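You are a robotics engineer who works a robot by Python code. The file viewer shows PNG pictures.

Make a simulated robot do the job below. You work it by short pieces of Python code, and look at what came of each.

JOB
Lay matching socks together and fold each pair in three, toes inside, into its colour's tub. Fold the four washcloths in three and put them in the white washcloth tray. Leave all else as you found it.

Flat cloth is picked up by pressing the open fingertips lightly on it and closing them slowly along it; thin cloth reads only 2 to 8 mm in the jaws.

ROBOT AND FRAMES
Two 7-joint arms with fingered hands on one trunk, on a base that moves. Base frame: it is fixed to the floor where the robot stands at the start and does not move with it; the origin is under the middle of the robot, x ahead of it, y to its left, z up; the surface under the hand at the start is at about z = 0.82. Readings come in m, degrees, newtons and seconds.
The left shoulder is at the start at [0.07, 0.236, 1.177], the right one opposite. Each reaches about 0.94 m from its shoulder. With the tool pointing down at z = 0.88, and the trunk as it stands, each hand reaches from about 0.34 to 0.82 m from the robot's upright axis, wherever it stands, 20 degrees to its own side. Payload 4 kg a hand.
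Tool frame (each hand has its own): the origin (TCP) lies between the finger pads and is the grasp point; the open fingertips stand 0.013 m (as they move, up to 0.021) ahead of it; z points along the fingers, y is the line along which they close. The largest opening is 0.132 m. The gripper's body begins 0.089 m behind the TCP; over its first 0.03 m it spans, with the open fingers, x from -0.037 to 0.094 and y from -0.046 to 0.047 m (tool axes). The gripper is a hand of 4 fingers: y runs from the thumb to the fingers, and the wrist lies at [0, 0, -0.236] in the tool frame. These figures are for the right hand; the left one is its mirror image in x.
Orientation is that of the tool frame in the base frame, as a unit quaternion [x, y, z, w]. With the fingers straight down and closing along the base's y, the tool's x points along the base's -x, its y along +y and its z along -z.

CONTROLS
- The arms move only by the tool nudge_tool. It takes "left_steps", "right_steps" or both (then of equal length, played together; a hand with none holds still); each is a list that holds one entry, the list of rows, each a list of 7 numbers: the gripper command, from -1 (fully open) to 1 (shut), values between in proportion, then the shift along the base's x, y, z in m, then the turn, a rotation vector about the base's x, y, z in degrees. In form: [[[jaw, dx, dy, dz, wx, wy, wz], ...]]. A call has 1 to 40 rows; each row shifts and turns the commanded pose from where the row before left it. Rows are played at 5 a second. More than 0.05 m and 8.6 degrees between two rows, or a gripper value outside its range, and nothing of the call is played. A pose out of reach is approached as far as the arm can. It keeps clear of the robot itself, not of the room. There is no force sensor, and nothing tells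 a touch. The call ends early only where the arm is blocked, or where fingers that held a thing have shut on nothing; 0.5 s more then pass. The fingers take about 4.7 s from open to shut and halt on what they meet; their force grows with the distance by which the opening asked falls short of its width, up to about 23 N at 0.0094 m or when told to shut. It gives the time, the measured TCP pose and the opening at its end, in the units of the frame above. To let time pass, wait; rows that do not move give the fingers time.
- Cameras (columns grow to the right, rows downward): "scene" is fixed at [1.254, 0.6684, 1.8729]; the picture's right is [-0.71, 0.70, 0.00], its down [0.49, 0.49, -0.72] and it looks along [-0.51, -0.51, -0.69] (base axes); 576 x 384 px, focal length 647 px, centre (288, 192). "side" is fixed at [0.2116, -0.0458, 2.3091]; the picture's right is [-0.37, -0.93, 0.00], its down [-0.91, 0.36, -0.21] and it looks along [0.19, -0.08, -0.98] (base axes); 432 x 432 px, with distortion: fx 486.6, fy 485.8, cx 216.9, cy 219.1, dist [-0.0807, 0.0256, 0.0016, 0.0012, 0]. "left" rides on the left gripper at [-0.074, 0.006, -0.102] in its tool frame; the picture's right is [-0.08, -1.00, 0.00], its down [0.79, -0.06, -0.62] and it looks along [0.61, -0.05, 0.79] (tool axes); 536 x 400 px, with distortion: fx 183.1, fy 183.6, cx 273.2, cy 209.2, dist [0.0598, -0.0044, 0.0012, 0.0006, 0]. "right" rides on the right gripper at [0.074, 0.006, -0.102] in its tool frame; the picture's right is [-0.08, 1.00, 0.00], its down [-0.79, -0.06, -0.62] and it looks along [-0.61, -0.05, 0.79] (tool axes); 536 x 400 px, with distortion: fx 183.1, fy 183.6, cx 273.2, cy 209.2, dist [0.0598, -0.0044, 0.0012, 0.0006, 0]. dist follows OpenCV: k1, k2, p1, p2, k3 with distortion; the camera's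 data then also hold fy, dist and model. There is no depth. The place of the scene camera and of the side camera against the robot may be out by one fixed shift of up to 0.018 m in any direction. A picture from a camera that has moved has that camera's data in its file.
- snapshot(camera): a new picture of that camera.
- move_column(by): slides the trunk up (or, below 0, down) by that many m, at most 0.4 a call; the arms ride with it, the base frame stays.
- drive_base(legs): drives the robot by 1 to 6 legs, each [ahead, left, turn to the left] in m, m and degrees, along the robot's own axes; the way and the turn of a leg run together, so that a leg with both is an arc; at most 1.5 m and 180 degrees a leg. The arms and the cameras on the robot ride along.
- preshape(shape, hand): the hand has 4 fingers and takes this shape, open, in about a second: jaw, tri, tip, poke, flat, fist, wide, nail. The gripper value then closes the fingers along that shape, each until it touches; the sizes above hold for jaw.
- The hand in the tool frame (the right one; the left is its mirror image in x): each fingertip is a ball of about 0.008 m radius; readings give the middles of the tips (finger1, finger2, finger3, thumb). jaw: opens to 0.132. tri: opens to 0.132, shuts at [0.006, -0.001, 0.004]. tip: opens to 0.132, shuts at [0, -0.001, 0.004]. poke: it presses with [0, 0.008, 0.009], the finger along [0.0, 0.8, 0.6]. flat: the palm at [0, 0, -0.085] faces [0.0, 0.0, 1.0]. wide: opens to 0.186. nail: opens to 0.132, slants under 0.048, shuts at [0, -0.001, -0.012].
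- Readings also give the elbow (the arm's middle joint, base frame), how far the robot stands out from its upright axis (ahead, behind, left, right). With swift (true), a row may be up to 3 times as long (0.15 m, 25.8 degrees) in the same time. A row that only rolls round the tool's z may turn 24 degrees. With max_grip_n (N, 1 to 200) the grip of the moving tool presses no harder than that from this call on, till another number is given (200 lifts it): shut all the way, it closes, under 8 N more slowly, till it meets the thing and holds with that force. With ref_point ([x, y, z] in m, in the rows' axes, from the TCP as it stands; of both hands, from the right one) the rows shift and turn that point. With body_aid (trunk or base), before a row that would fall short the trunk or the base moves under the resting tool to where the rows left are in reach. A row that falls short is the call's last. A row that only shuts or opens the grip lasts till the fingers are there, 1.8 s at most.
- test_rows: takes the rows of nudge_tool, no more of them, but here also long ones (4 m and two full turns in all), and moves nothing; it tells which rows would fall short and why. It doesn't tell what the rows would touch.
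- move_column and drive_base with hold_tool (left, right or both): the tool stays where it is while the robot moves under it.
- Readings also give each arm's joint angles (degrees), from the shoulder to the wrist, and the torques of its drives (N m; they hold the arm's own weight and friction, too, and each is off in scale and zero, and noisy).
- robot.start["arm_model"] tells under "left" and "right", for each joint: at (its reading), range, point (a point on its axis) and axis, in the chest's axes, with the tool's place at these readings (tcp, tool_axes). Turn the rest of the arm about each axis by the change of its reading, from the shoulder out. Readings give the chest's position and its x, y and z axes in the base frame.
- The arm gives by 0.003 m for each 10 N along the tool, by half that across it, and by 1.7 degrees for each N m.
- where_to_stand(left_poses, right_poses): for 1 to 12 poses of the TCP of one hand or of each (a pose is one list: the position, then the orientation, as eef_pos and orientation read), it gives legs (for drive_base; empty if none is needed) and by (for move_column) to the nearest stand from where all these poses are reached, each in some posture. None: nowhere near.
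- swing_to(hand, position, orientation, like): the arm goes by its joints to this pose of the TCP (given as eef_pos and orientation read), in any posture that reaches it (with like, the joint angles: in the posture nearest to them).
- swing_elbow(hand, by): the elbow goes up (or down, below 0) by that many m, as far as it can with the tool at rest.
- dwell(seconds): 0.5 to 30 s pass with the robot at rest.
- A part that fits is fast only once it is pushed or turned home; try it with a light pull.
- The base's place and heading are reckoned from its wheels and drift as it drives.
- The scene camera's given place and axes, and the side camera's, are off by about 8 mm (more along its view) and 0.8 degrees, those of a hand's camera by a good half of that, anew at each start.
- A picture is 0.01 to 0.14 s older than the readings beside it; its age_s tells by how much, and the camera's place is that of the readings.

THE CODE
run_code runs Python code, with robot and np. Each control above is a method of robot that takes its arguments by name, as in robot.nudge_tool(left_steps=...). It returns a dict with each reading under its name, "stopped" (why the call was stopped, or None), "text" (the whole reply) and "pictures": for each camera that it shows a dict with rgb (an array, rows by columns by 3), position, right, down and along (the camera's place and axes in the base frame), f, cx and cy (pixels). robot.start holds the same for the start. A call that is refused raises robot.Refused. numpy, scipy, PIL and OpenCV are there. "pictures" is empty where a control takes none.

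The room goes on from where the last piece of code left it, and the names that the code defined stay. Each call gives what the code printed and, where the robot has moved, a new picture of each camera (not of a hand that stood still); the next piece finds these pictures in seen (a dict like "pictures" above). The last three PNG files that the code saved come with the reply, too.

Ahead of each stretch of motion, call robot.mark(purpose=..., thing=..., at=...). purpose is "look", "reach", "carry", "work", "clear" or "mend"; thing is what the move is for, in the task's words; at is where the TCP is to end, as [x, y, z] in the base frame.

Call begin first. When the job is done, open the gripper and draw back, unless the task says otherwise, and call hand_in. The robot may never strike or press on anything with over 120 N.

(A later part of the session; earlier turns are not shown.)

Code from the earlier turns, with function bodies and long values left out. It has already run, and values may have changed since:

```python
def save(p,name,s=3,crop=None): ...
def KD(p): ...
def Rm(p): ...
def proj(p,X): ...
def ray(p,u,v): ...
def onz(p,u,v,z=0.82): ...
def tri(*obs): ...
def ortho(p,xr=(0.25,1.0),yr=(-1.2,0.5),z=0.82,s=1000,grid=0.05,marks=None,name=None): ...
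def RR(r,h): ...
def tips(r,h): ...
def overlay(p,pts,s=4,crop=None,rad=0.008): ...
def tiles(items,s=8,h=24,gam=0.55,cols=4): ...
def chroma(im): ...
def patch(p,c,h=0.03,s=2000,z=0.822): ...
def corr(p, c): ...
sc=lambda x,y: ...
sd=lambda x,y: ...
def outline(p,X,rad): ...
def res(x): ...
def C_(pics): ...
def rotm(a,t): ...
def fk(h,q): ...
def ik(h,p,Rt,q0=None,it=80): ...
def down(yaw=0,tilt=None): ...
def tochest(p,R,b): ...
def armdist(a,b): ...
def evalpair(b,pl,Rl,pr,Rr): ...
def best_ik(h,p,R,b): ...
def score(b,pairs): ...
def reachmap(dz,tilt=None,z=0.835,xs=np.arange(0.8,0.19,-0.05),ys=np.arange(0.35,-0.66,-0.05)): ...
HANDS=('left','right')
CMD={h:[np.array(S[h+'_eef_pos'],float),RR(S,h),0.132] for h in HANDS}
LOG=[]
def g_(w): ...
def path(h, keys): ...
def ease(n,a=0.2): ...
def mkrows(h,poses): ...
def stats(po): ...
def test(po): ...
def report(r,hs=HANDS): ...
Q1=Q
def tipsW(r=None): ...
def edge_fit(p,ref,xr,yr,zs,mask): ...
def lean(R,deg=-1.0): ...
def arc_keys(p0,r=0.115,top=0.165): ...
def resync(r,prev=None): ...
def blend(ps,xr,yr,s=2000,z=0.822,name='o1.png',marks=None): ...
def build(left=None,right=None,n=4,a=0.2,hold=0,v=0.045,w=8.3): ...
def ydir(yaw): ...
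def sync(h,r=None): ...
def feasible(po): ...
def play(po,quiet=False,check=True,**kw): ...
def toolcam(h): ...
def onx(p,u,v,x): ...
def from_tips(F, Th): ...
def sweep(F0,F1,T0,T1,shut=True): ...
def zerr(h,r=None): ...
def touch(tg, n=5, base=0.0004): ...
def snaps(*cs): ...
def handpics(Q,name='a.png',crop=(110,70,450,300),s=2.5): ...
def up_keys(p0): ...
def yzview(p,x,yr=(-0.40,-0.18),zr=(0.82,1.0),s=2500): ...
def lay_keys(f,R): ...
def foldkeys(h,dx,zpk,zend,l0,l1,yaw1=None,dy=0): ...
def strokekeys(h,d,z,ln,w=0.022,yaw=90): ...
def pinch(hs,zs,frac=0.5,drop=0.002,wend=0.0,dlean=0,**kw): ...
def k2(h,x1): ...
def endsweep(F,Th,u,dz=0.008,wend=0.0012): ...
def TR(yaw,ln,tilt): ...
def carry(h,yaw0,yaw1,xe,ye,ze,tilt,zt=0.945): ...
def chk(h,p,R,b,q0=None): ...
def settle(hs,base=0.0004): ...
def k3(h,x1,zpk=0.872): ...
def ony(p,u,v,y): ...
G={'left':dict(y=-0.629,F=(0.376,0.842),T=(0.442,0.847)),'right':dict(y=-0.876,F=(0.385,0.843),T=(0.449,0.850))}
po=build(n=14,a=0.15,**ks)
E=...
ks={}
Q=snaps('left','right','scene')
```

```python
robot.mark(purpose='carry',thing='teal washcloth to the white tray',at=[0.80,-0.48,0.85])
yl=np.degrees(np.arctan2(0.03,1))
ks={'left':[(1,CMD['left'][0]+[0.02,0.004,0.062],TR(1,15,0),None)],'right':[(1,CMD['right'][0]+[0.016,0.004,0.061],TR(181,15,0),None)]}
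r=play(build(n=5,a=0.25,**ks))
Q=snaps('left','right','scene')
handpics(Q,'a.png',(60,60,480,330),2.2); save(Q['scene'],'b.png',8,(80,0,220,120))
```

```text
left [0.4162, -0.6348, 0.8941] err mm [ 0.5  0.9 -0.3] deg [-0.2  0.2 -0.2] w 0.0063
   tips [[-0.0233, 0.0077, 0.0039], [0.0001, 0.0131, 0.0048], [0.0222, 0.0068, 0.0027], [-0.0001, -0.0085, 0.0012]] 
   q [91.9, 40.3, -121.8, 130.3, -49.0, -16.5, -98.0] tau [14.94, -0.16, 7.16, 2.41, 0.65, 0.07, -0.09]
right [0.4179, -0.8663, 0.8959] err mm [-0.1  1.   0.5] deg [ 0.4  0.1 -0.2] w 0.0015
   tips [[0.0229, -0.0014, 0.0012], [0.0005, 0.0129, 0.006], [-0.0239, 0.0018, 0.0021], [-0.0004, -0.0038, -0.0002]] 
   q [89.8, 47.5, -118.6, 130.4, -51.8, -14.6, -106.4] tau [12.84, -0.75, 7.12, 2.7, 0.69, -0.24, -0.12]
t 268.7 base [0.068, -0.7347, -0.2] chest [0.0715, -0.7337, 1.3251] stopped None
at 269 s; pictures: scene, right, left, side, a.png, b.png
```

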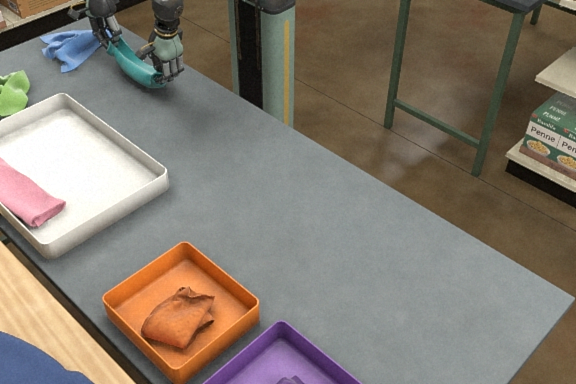

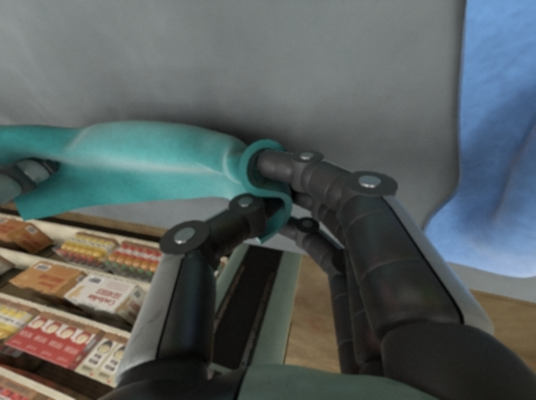

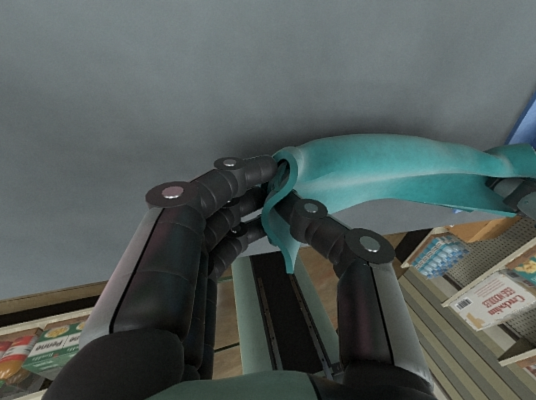

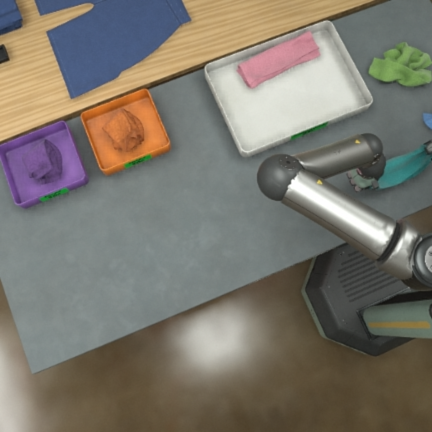

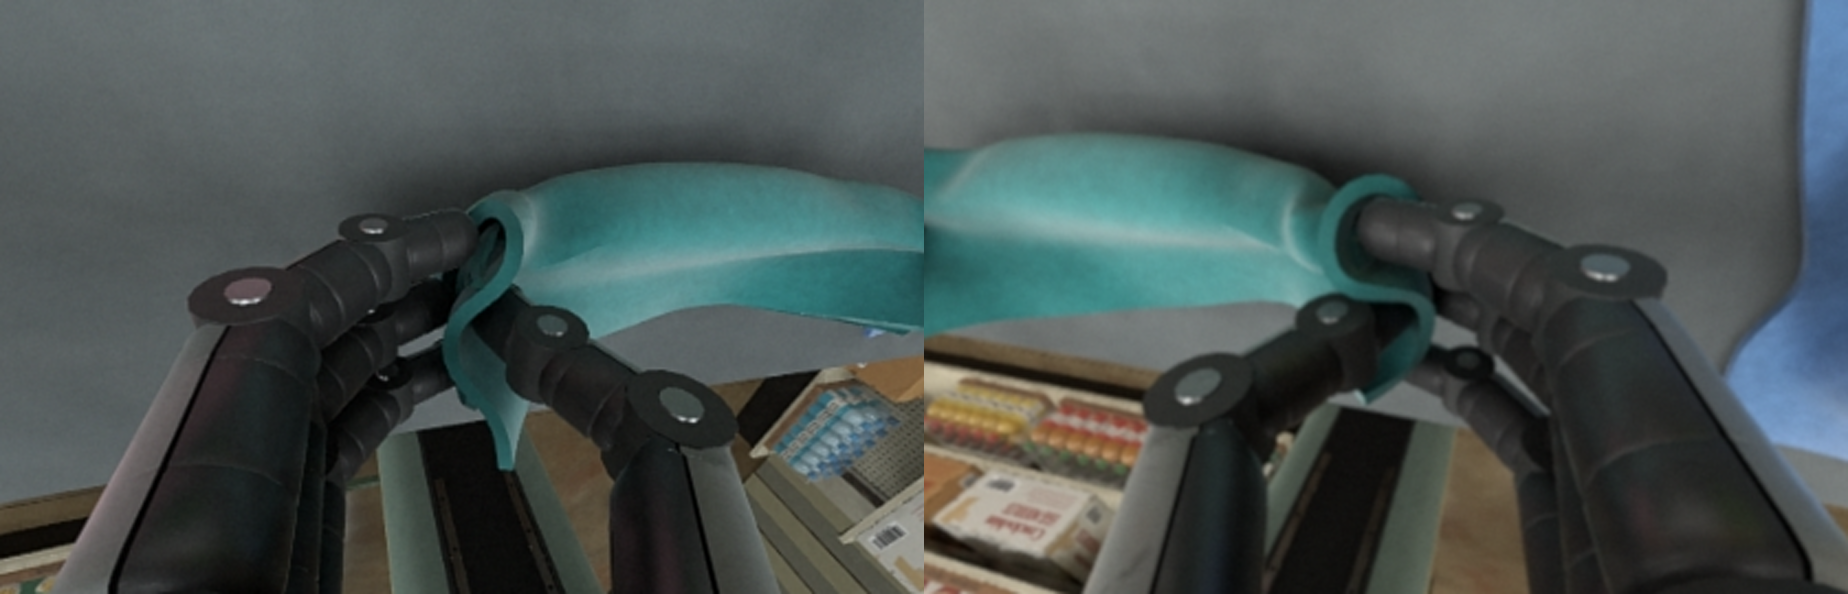

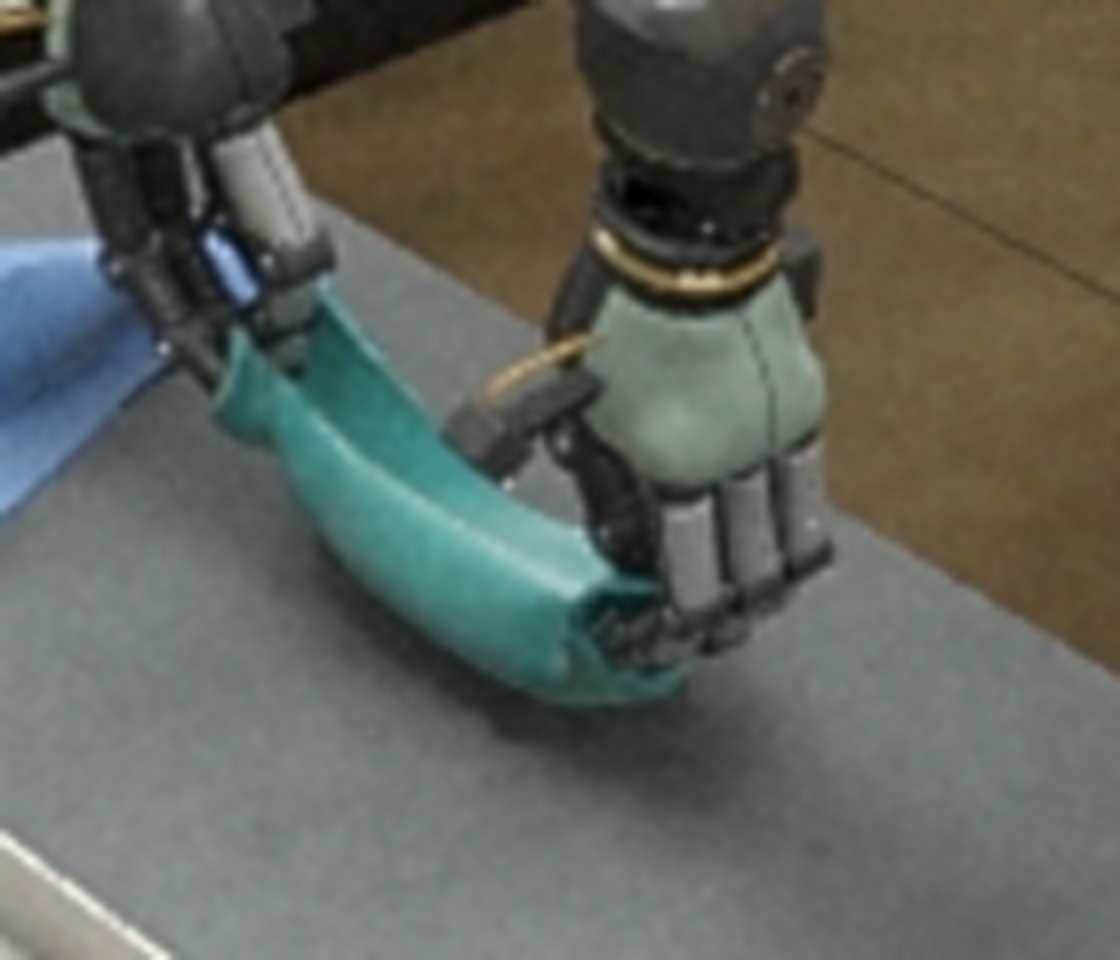

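```python
def carry2(h,yaw,xe,ye,ze,tilt,zt=0.958,ln=6):
    p=CMD[h][0]
    return [(0.25,[p[0]+0.22*(xe-p[0]),p[1]+0.25*(ye-p[1]),zt-0.012],TR(yaw,12,0.15*tilt),None),(0.5,[p[0]+0.66*(xe-p[0]),p[1]+0.72*(ye-p[1]),zt],TR(yaw,9,0.6*tilt),None),
            (0.74,[xe-0.004,ye,0.925],TR(yaw,ln+1,tilt),None),(1,[xe,ye,ze],TR(yaw,ln,tilt),None)]
po=build(n=17,a=0.15,left=carry2('left',1.5,0.817,-0.455,0.866,29),right=carry2('right',181.5,0.823,-0.686,0.867,29))
r=play(po)
Q=snaps('left','right','scene','side')
handpics(Q,'a.png',(60,60,480,330),2.2); blend([Q['left'],Q['right']],(0.68,1.0),(-0.82,-0.32),1800,0.835,'o1.png',tipsW())
```

```text
left [0.8173, -0.4538, 0.8656] err mm [ 0.3  1.2 -0.4] deg [0.1 0.2 0.1] w 0.0063
   tips [[-0.0233, 0.0077, 0.0039], [0.0001, 0.0131, 0.0048], [0.0228, 0.0059, 0.0036], [-0.0001, -0.0085, 0.0012]] 
   q [87.7, 34.0, -124.6, 67.3, -29.1, -2.5, -140.2] tau [23.26, 1.34, 7.62, -1.62, 0.94, -0.29, -0.05]
right [0.8233, -0.6847, 0.8674] err mm [0.3 1.3 0.4] deg [ 0.1 -0.1  0.2] w 0.0009
   tips [[0.0224, -0.0022, 0.001], [0.0005, 0.0129, 0.006], [-0.0232, 0.0013, 0.0023], [-0.0004, -0.003, 0.0001]] 
   q [81.6, -10.1, -123.0, 38.1, -41.2, -2.3, -125.2] tau [21.56, -2.04, 4.88, -2.53, 0.77, -0.56, -0.17]
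t 274.8 base [0.068, -0.7347, -0.2] chest [0.0734, -0.7317, 1.3223] stopped None
at 275 s; pictures: scene, right, left, side, a.png, o1.png
```

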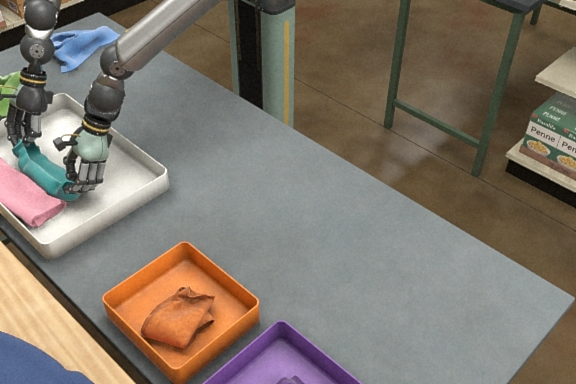

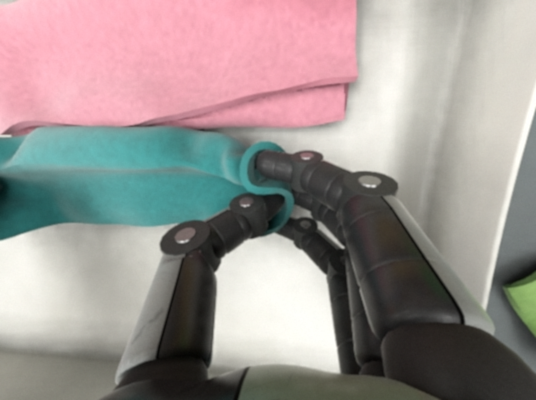

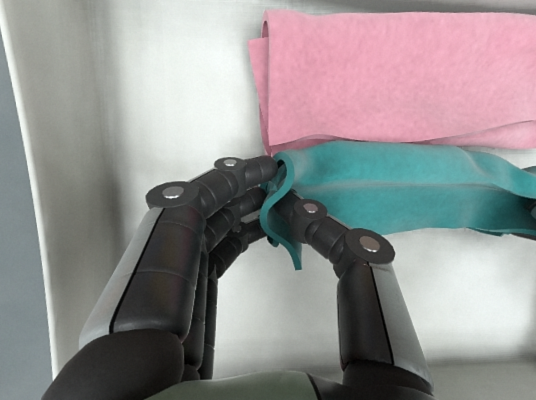

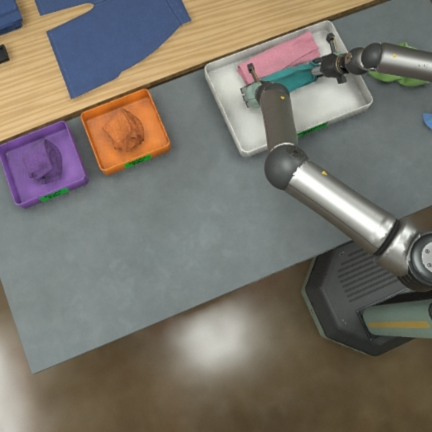

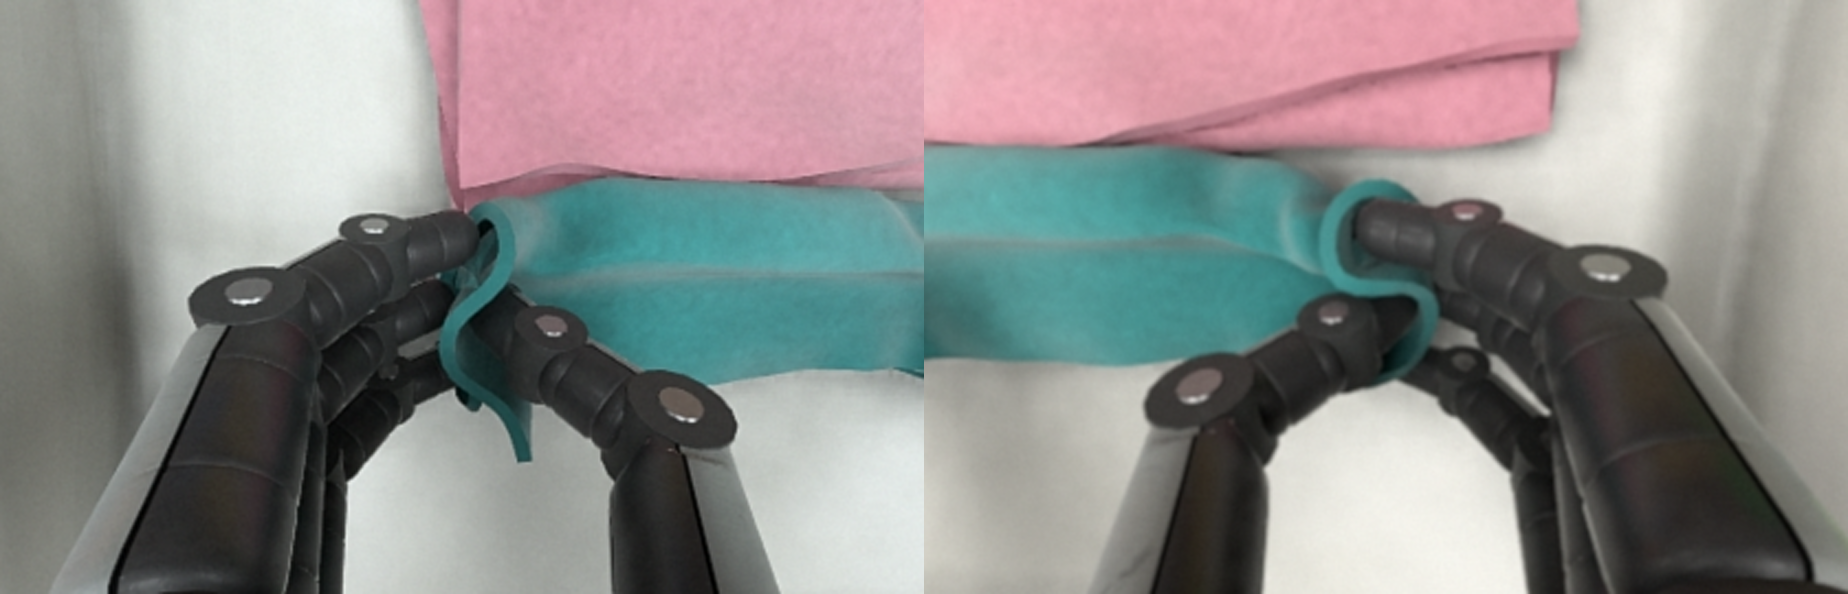

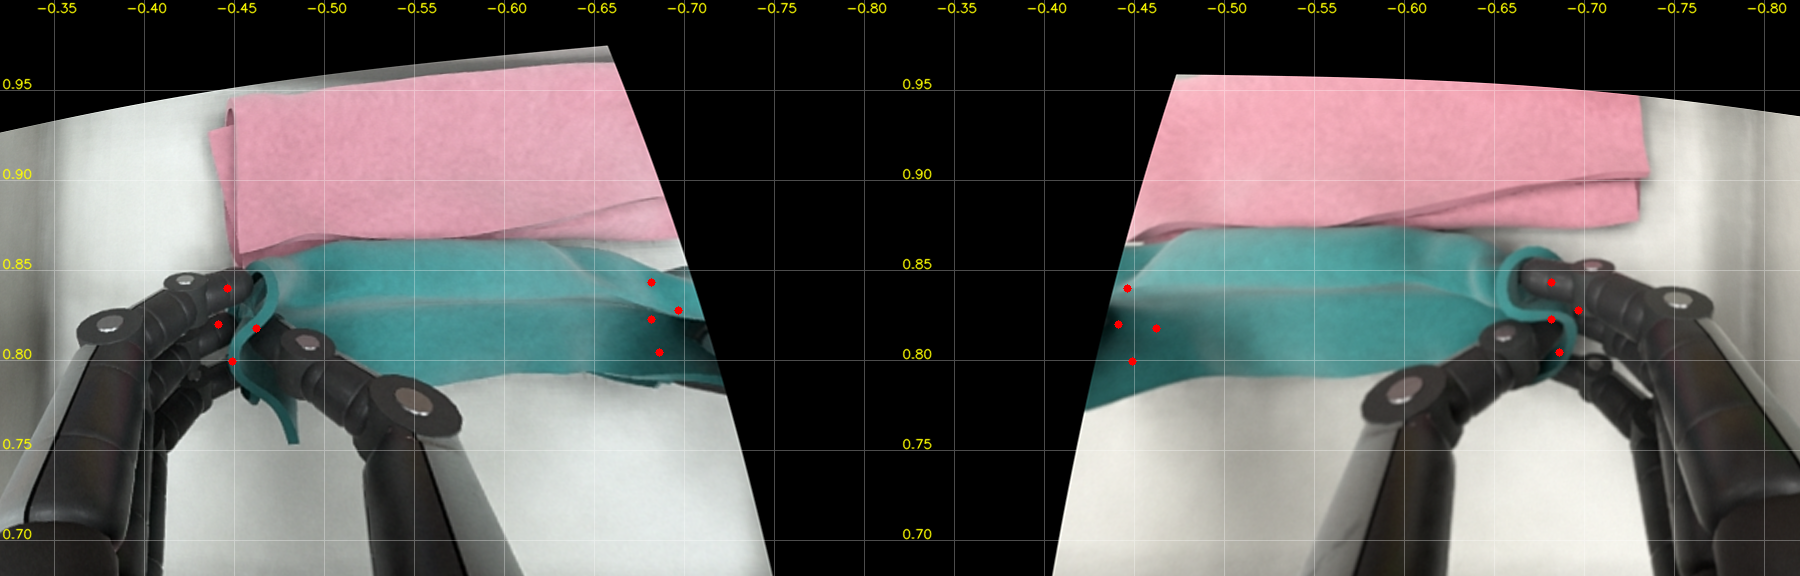

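```python
robot.mark(purpose='clear',thing='teal washcloth in the white tray',at=[0.78,-0.44,0.94])
def relkeys(h,yaw,tilt,out=0.022,z=0.862):
    p=CMD[h][0]; sg=1 if h=='left' else -1
    return [(0.12,[p[0],p[1]+sg*0.002,z],None,0.006),(0.7,[p[0],p[1]+sg*(out-0.008),z],TR(yaw,4,tilt),0.045),(1,[p[0],p[1]+sg*out,z+0.002],TR(yaw,2,tilt),0.045)]
r=play(build(n=10,a=0.1,hold=1,left=relkeys('left',1.5,29,0.026),right=relkeys('right',181.5,29,0.022,0.863)))
Q=snaps('left','right')
handpics(Q,'a.png',(60,60,480,330),2.2)
```

```text
left [0.8174, -0.4283, 0.864] err mm [0.4 0.7 0. ] deg [-0.2  0.1 -0.4] w 0.044
   tips [[-0.0235, 0.0302, 0.0056], [0.0, 0.0298, 0.0051], [0.0232, 0.031, 0.005], [0.0007, -0.0321, 0.0033]] 
   q [88.1, 34.3, -125.7, 66.6, -30.5, -4.0, -140.5] tau [22.46, 0.75, 7.41, -2.15, 1.04, -0.26, -0.07]
right [0.8225, -0.7068, 0.8654] err mm [-0.5  1.2  0.4] deg [ 0.2 -0.1 -0.1] w 0.0439
   tips [[0.0229, 0.0307, 0.0053], [-0.0003, 0.0297, 0.0048], [-0.0233, 0.0301, 0.0057], [0.0004, -0.0315, 0.0036]] 
   q [82.0, -10.0, -123.9, 38.6, -44.1, -4.0, -124.0] tau [22.18, -2.04, 4.96, -2.31, 0.66, -0.62, -0.13]
t 277.3 base [0.068, -0.7347, -0.2] chest [0.0734, -0.7315, 1.3223] stopped None
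at 277 s; pictures: scene, right, left, side, a.png
```

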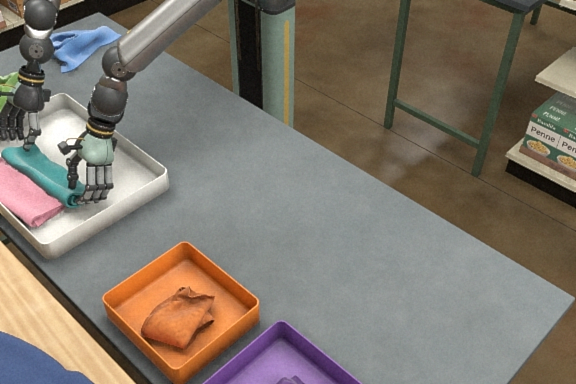

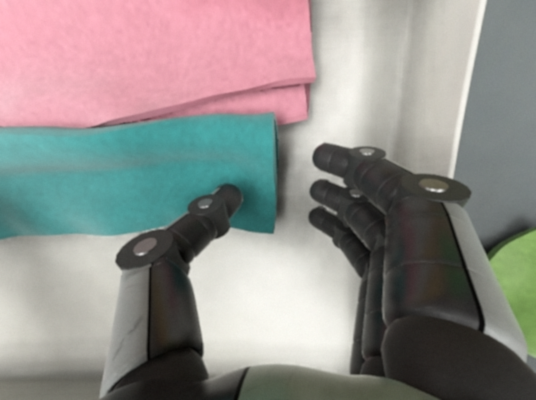

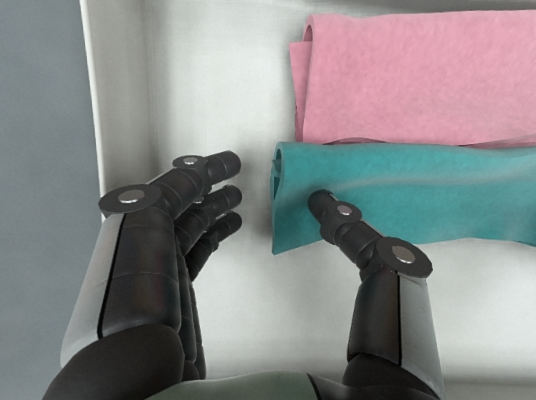

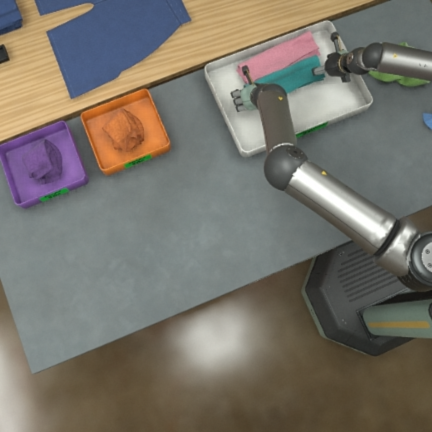

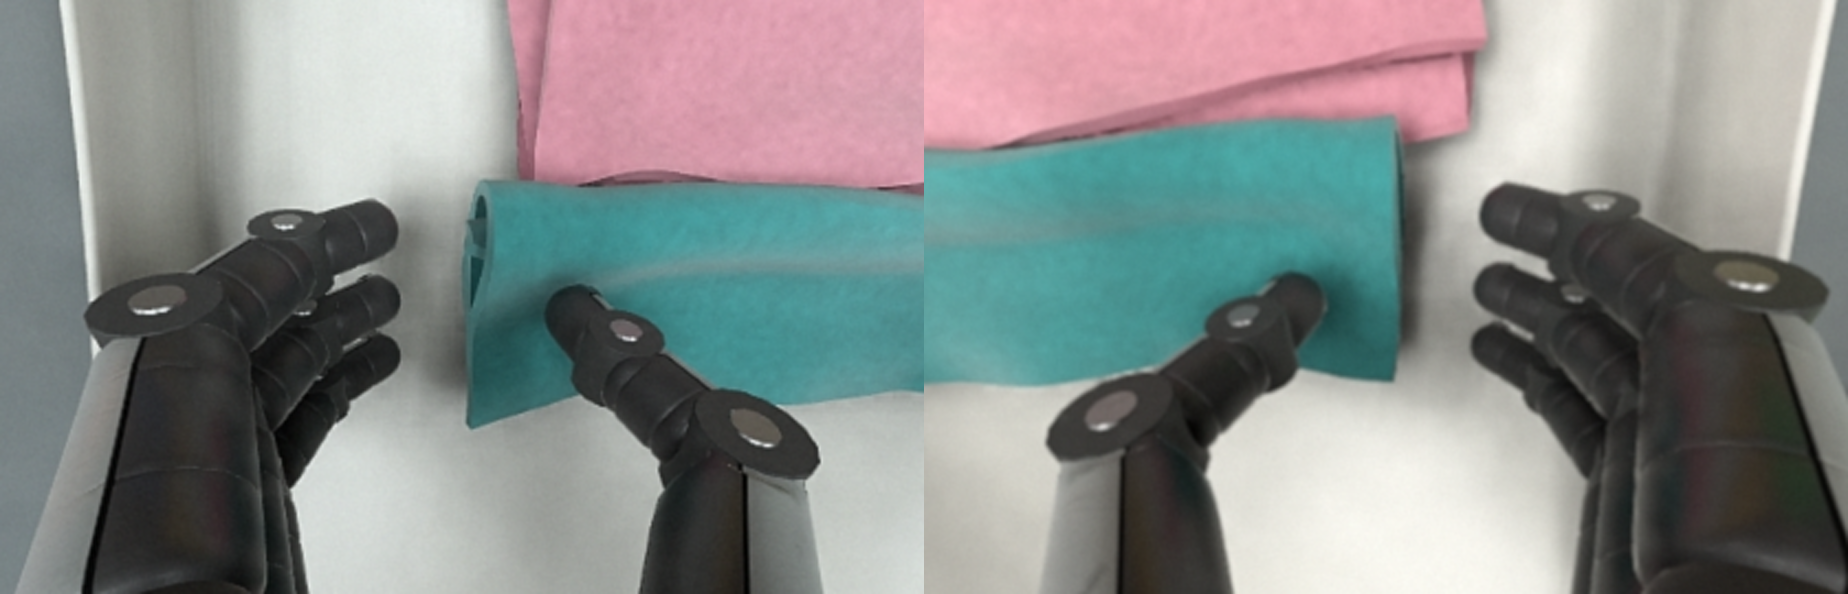

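```python
robot.mark(purpose='reach',thing='blue washcloth',at=[0.47,-1.0,0.95])
L=[(0.35,[0.80,-0.44,0.925],TR(3,2,26),0.045),(1,[0.66,-0.60,0.975],TR(25,0,10),0.04)]
Rr=[(0.35,[0.805,-0.715,0.93],TR(180,2,26),0.045),(1,[0.72,-0.93,0.99],TR(165,0,12),0.05)]
r=play(build(n=9,a=0.15,left=L,right=Rr))
Q=snaps('left','right','scene','side'); QA=Q
save(Q['right'],'a.png',3); save(Q['scene'],'b.png',10,(25,10,135,90))
```

```text
left [0.6599, -0.5994, 0.9747] err mm [-0.1  0.6 -0.3] deg [-0.1  0.1 -0.3] w 0.0401
   tips [[-0.023, 0.0287, 0.0064], [-0.0005, 0.0279, 0.0047], [0.0233, 0.0295, 0.0053], [0.0001, -0.03, 0.0035]] 
   q [99.7, 27.1, -111.6, 94.2, -68.3, -1.9, -88.1] tau [20.93, 0.45, 8.94, -0.88, 0.29, -0.11, -0.09]
right [0.7203, -0.9291, 0.9906] err mm [0.3 0.9 0.6] deg [ 0.1 -0.2  0.2] w 0.049
   tips [[0.0234, 0.0332, 0.0048], [0.0001, 0.0328, 0.0051], [-0.0227, 0.032, 0.0044], [0.0, -0.0346, 0.0035]] 
   q [98.0, 30.0, -108.2, 82.2, -69.1, -0.9, -112.9] tau [20.08, -1.35, 8.64, -0.94, 0.35, -0.34, -0.15]
t 281.2 base [0.068, -0.7347, -0.2] chest [0.0731, -0.7332, 1.3247] stopped None
at 281 s; pictures: scene, right, left, side, a.png, b.png
```

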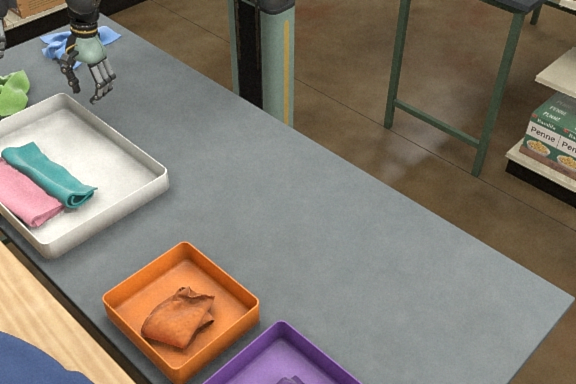

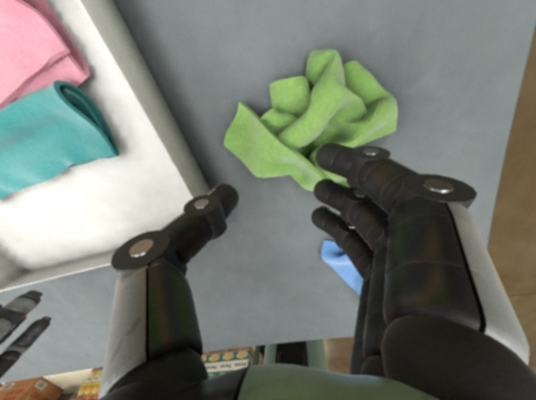

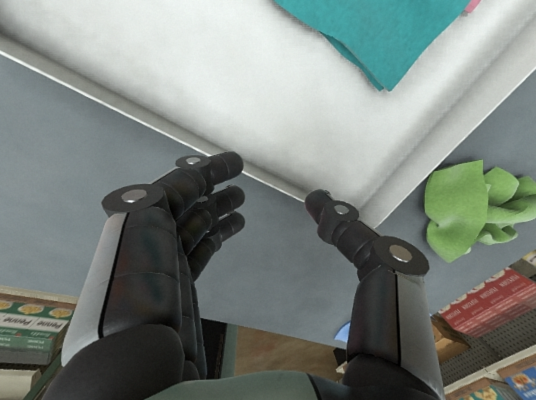

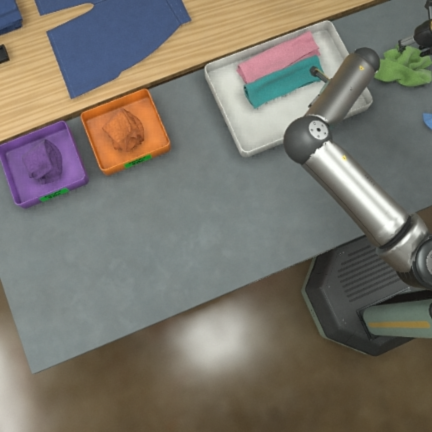

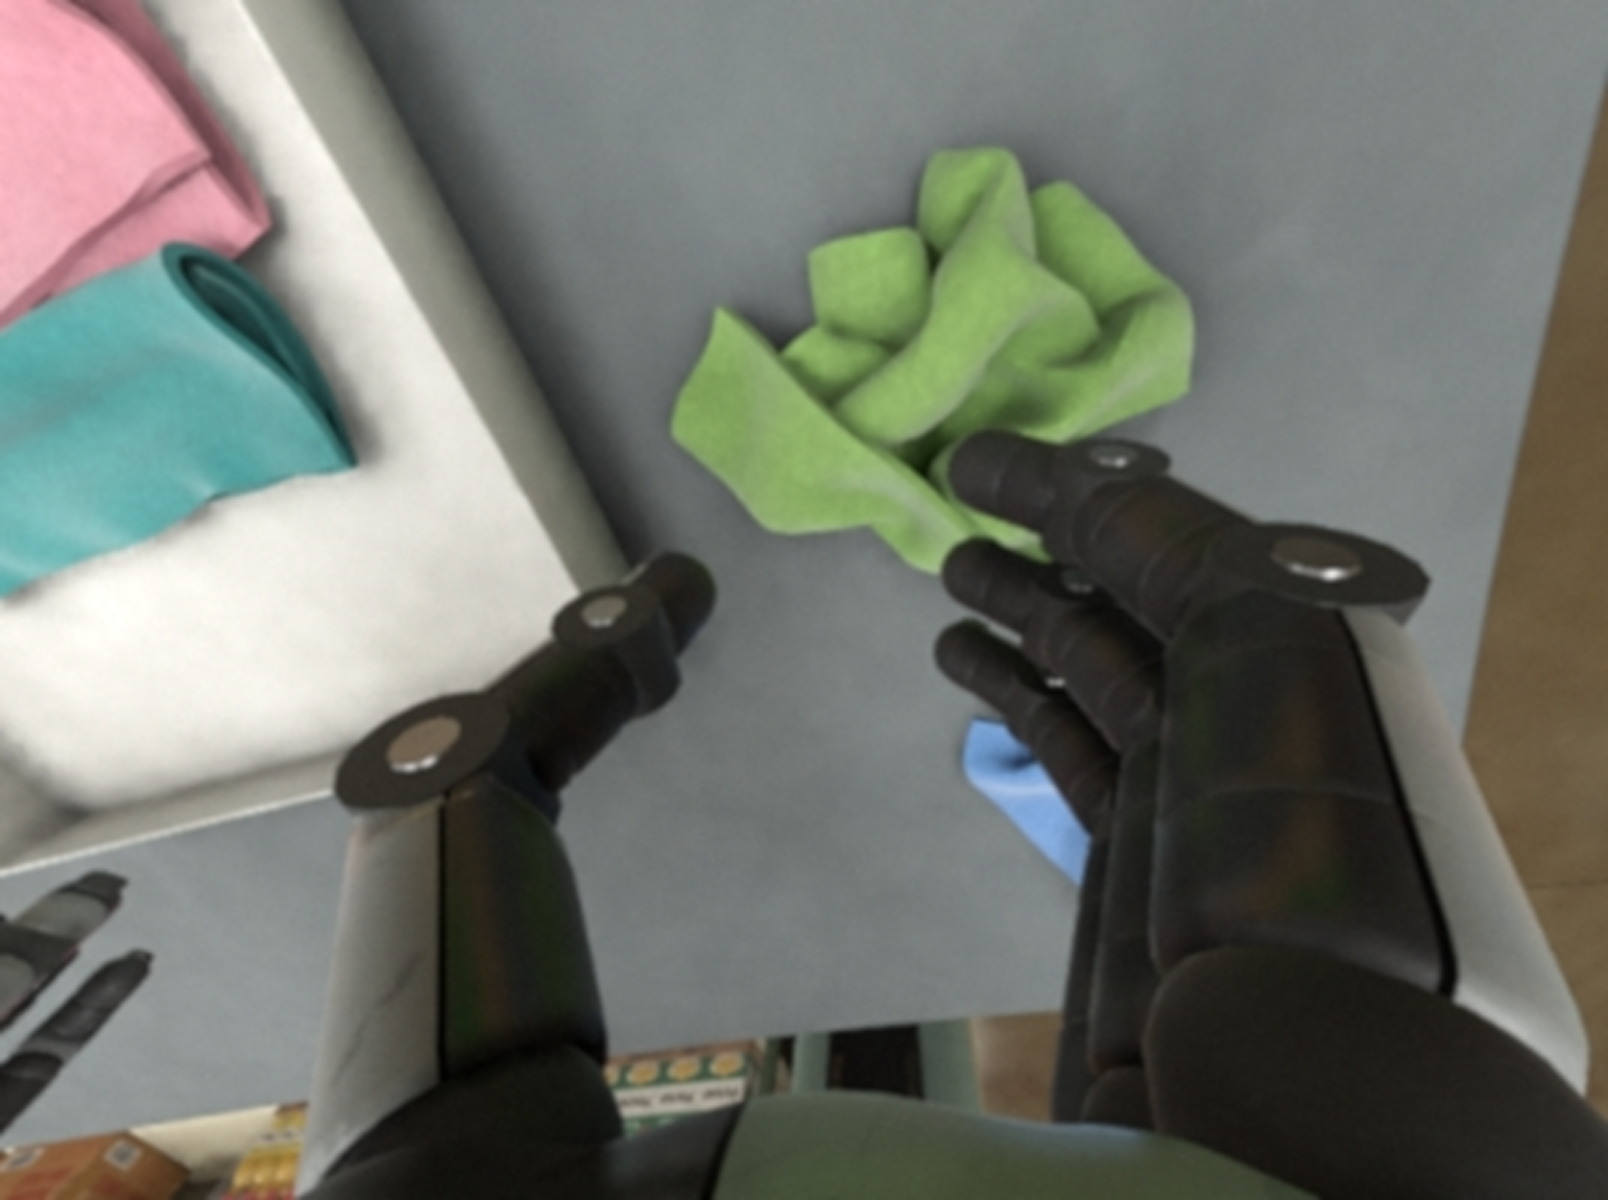

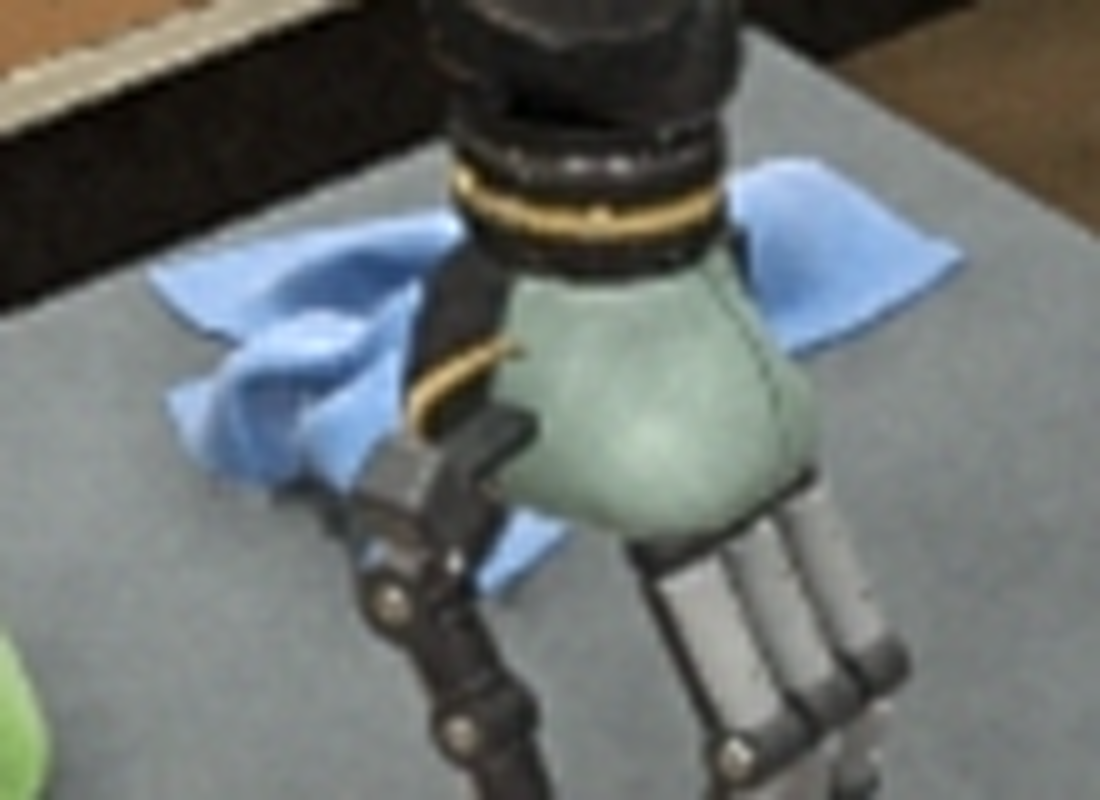

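```python
ims=[]
for r_ in LOG[-12:]:
    if 'scene' in r_['pictures']: ims.append(r_['pictures']['scene']['rgb'][10:90,25:135].astype(float))
print(len(ims))
im=np.median(np.array(ims),0).astype(np.uint8)
save(im,'a.png',12)
save(QA['scene'],'b.png',8,(0,90,180,260))
blend([QA['right'],QA['left'],QA['side']],(0.62,0.92),(-1.12,-0.80),2000,0.835,'o1.png')
```

```text
0
numpy/_core/fromnumeric.py:3860: RuntimeWarning: Mean of empty slice.
  return _methods._mean(a, axis=axis, dtype=dtype,
numpy/_core/_methods.py:144: RuntimeWarning: invalid value encountered in scalar divide
  ret = ret.dtype.type(ret / rcount)
code98:5: RuntimeWarning: invalid value encountered in cast
  im=np.median(np.array(ims),0).astype(np.uint8)
at 281 s; pictures: a.png, b.png, o1.png
```

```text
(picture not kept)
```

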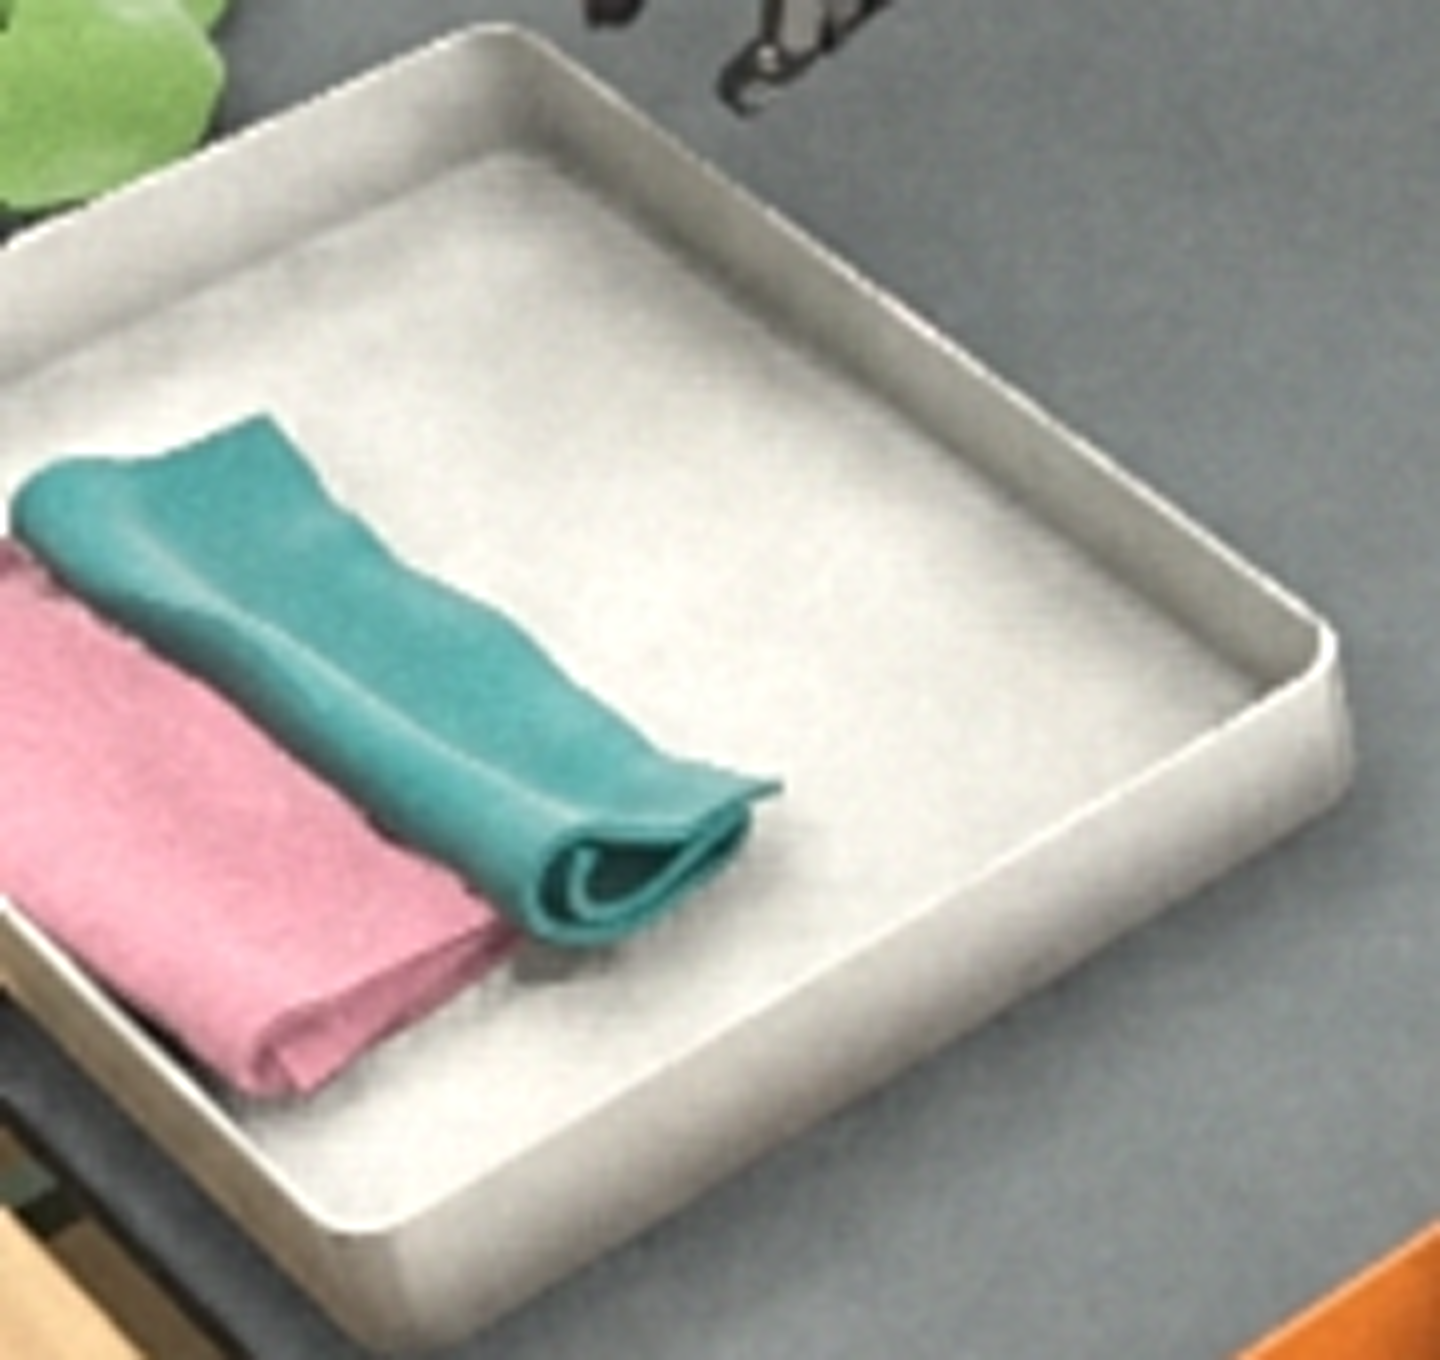

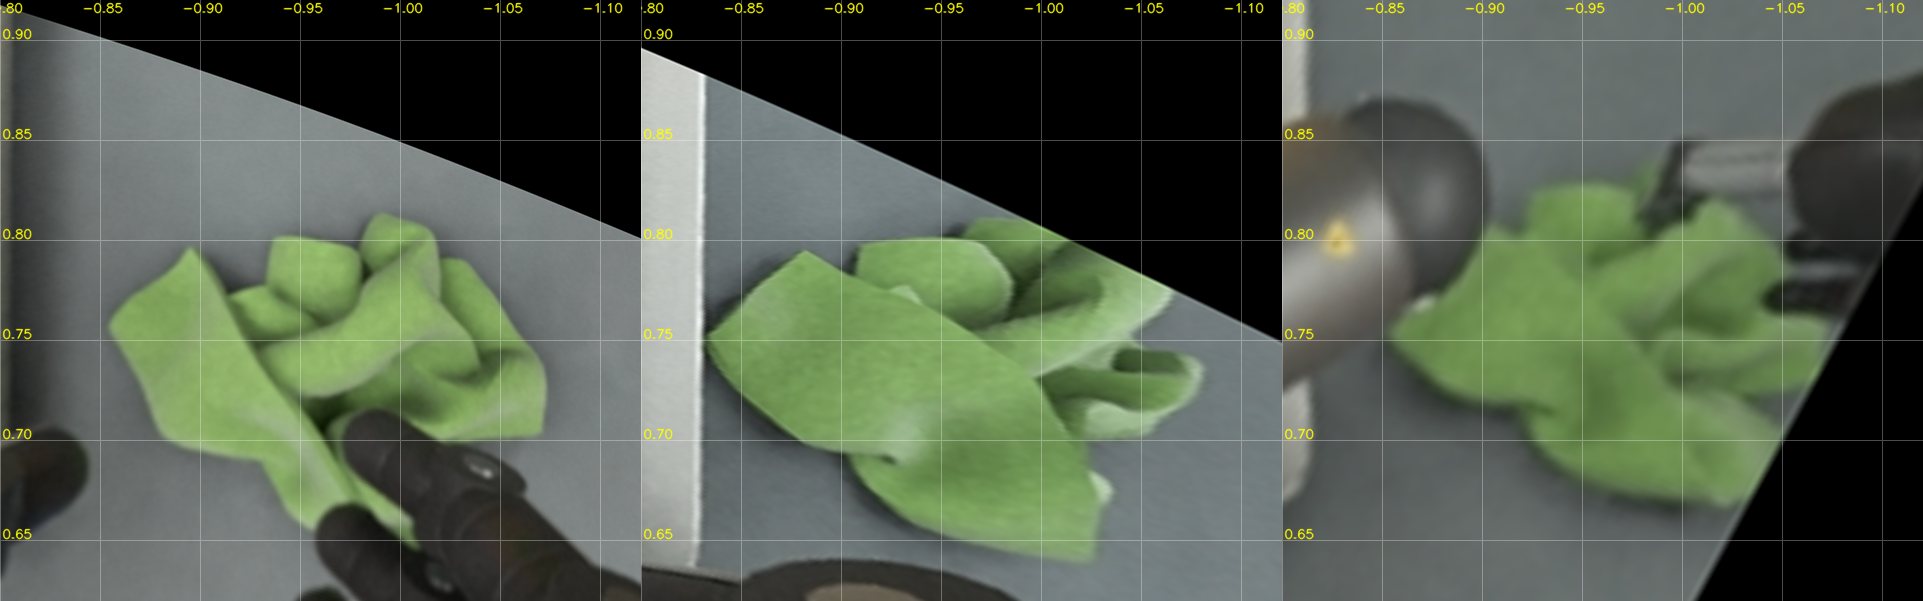

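```python
save(Q1['scene'],'a.png',12,(25,10,135,90))
ortho(Q1['scene'],(0.27,0.65),(-1.22,-0.88),0.83,3000,name='b.png');
```

```text
at 281 s; pictures: a.png, b.png
```

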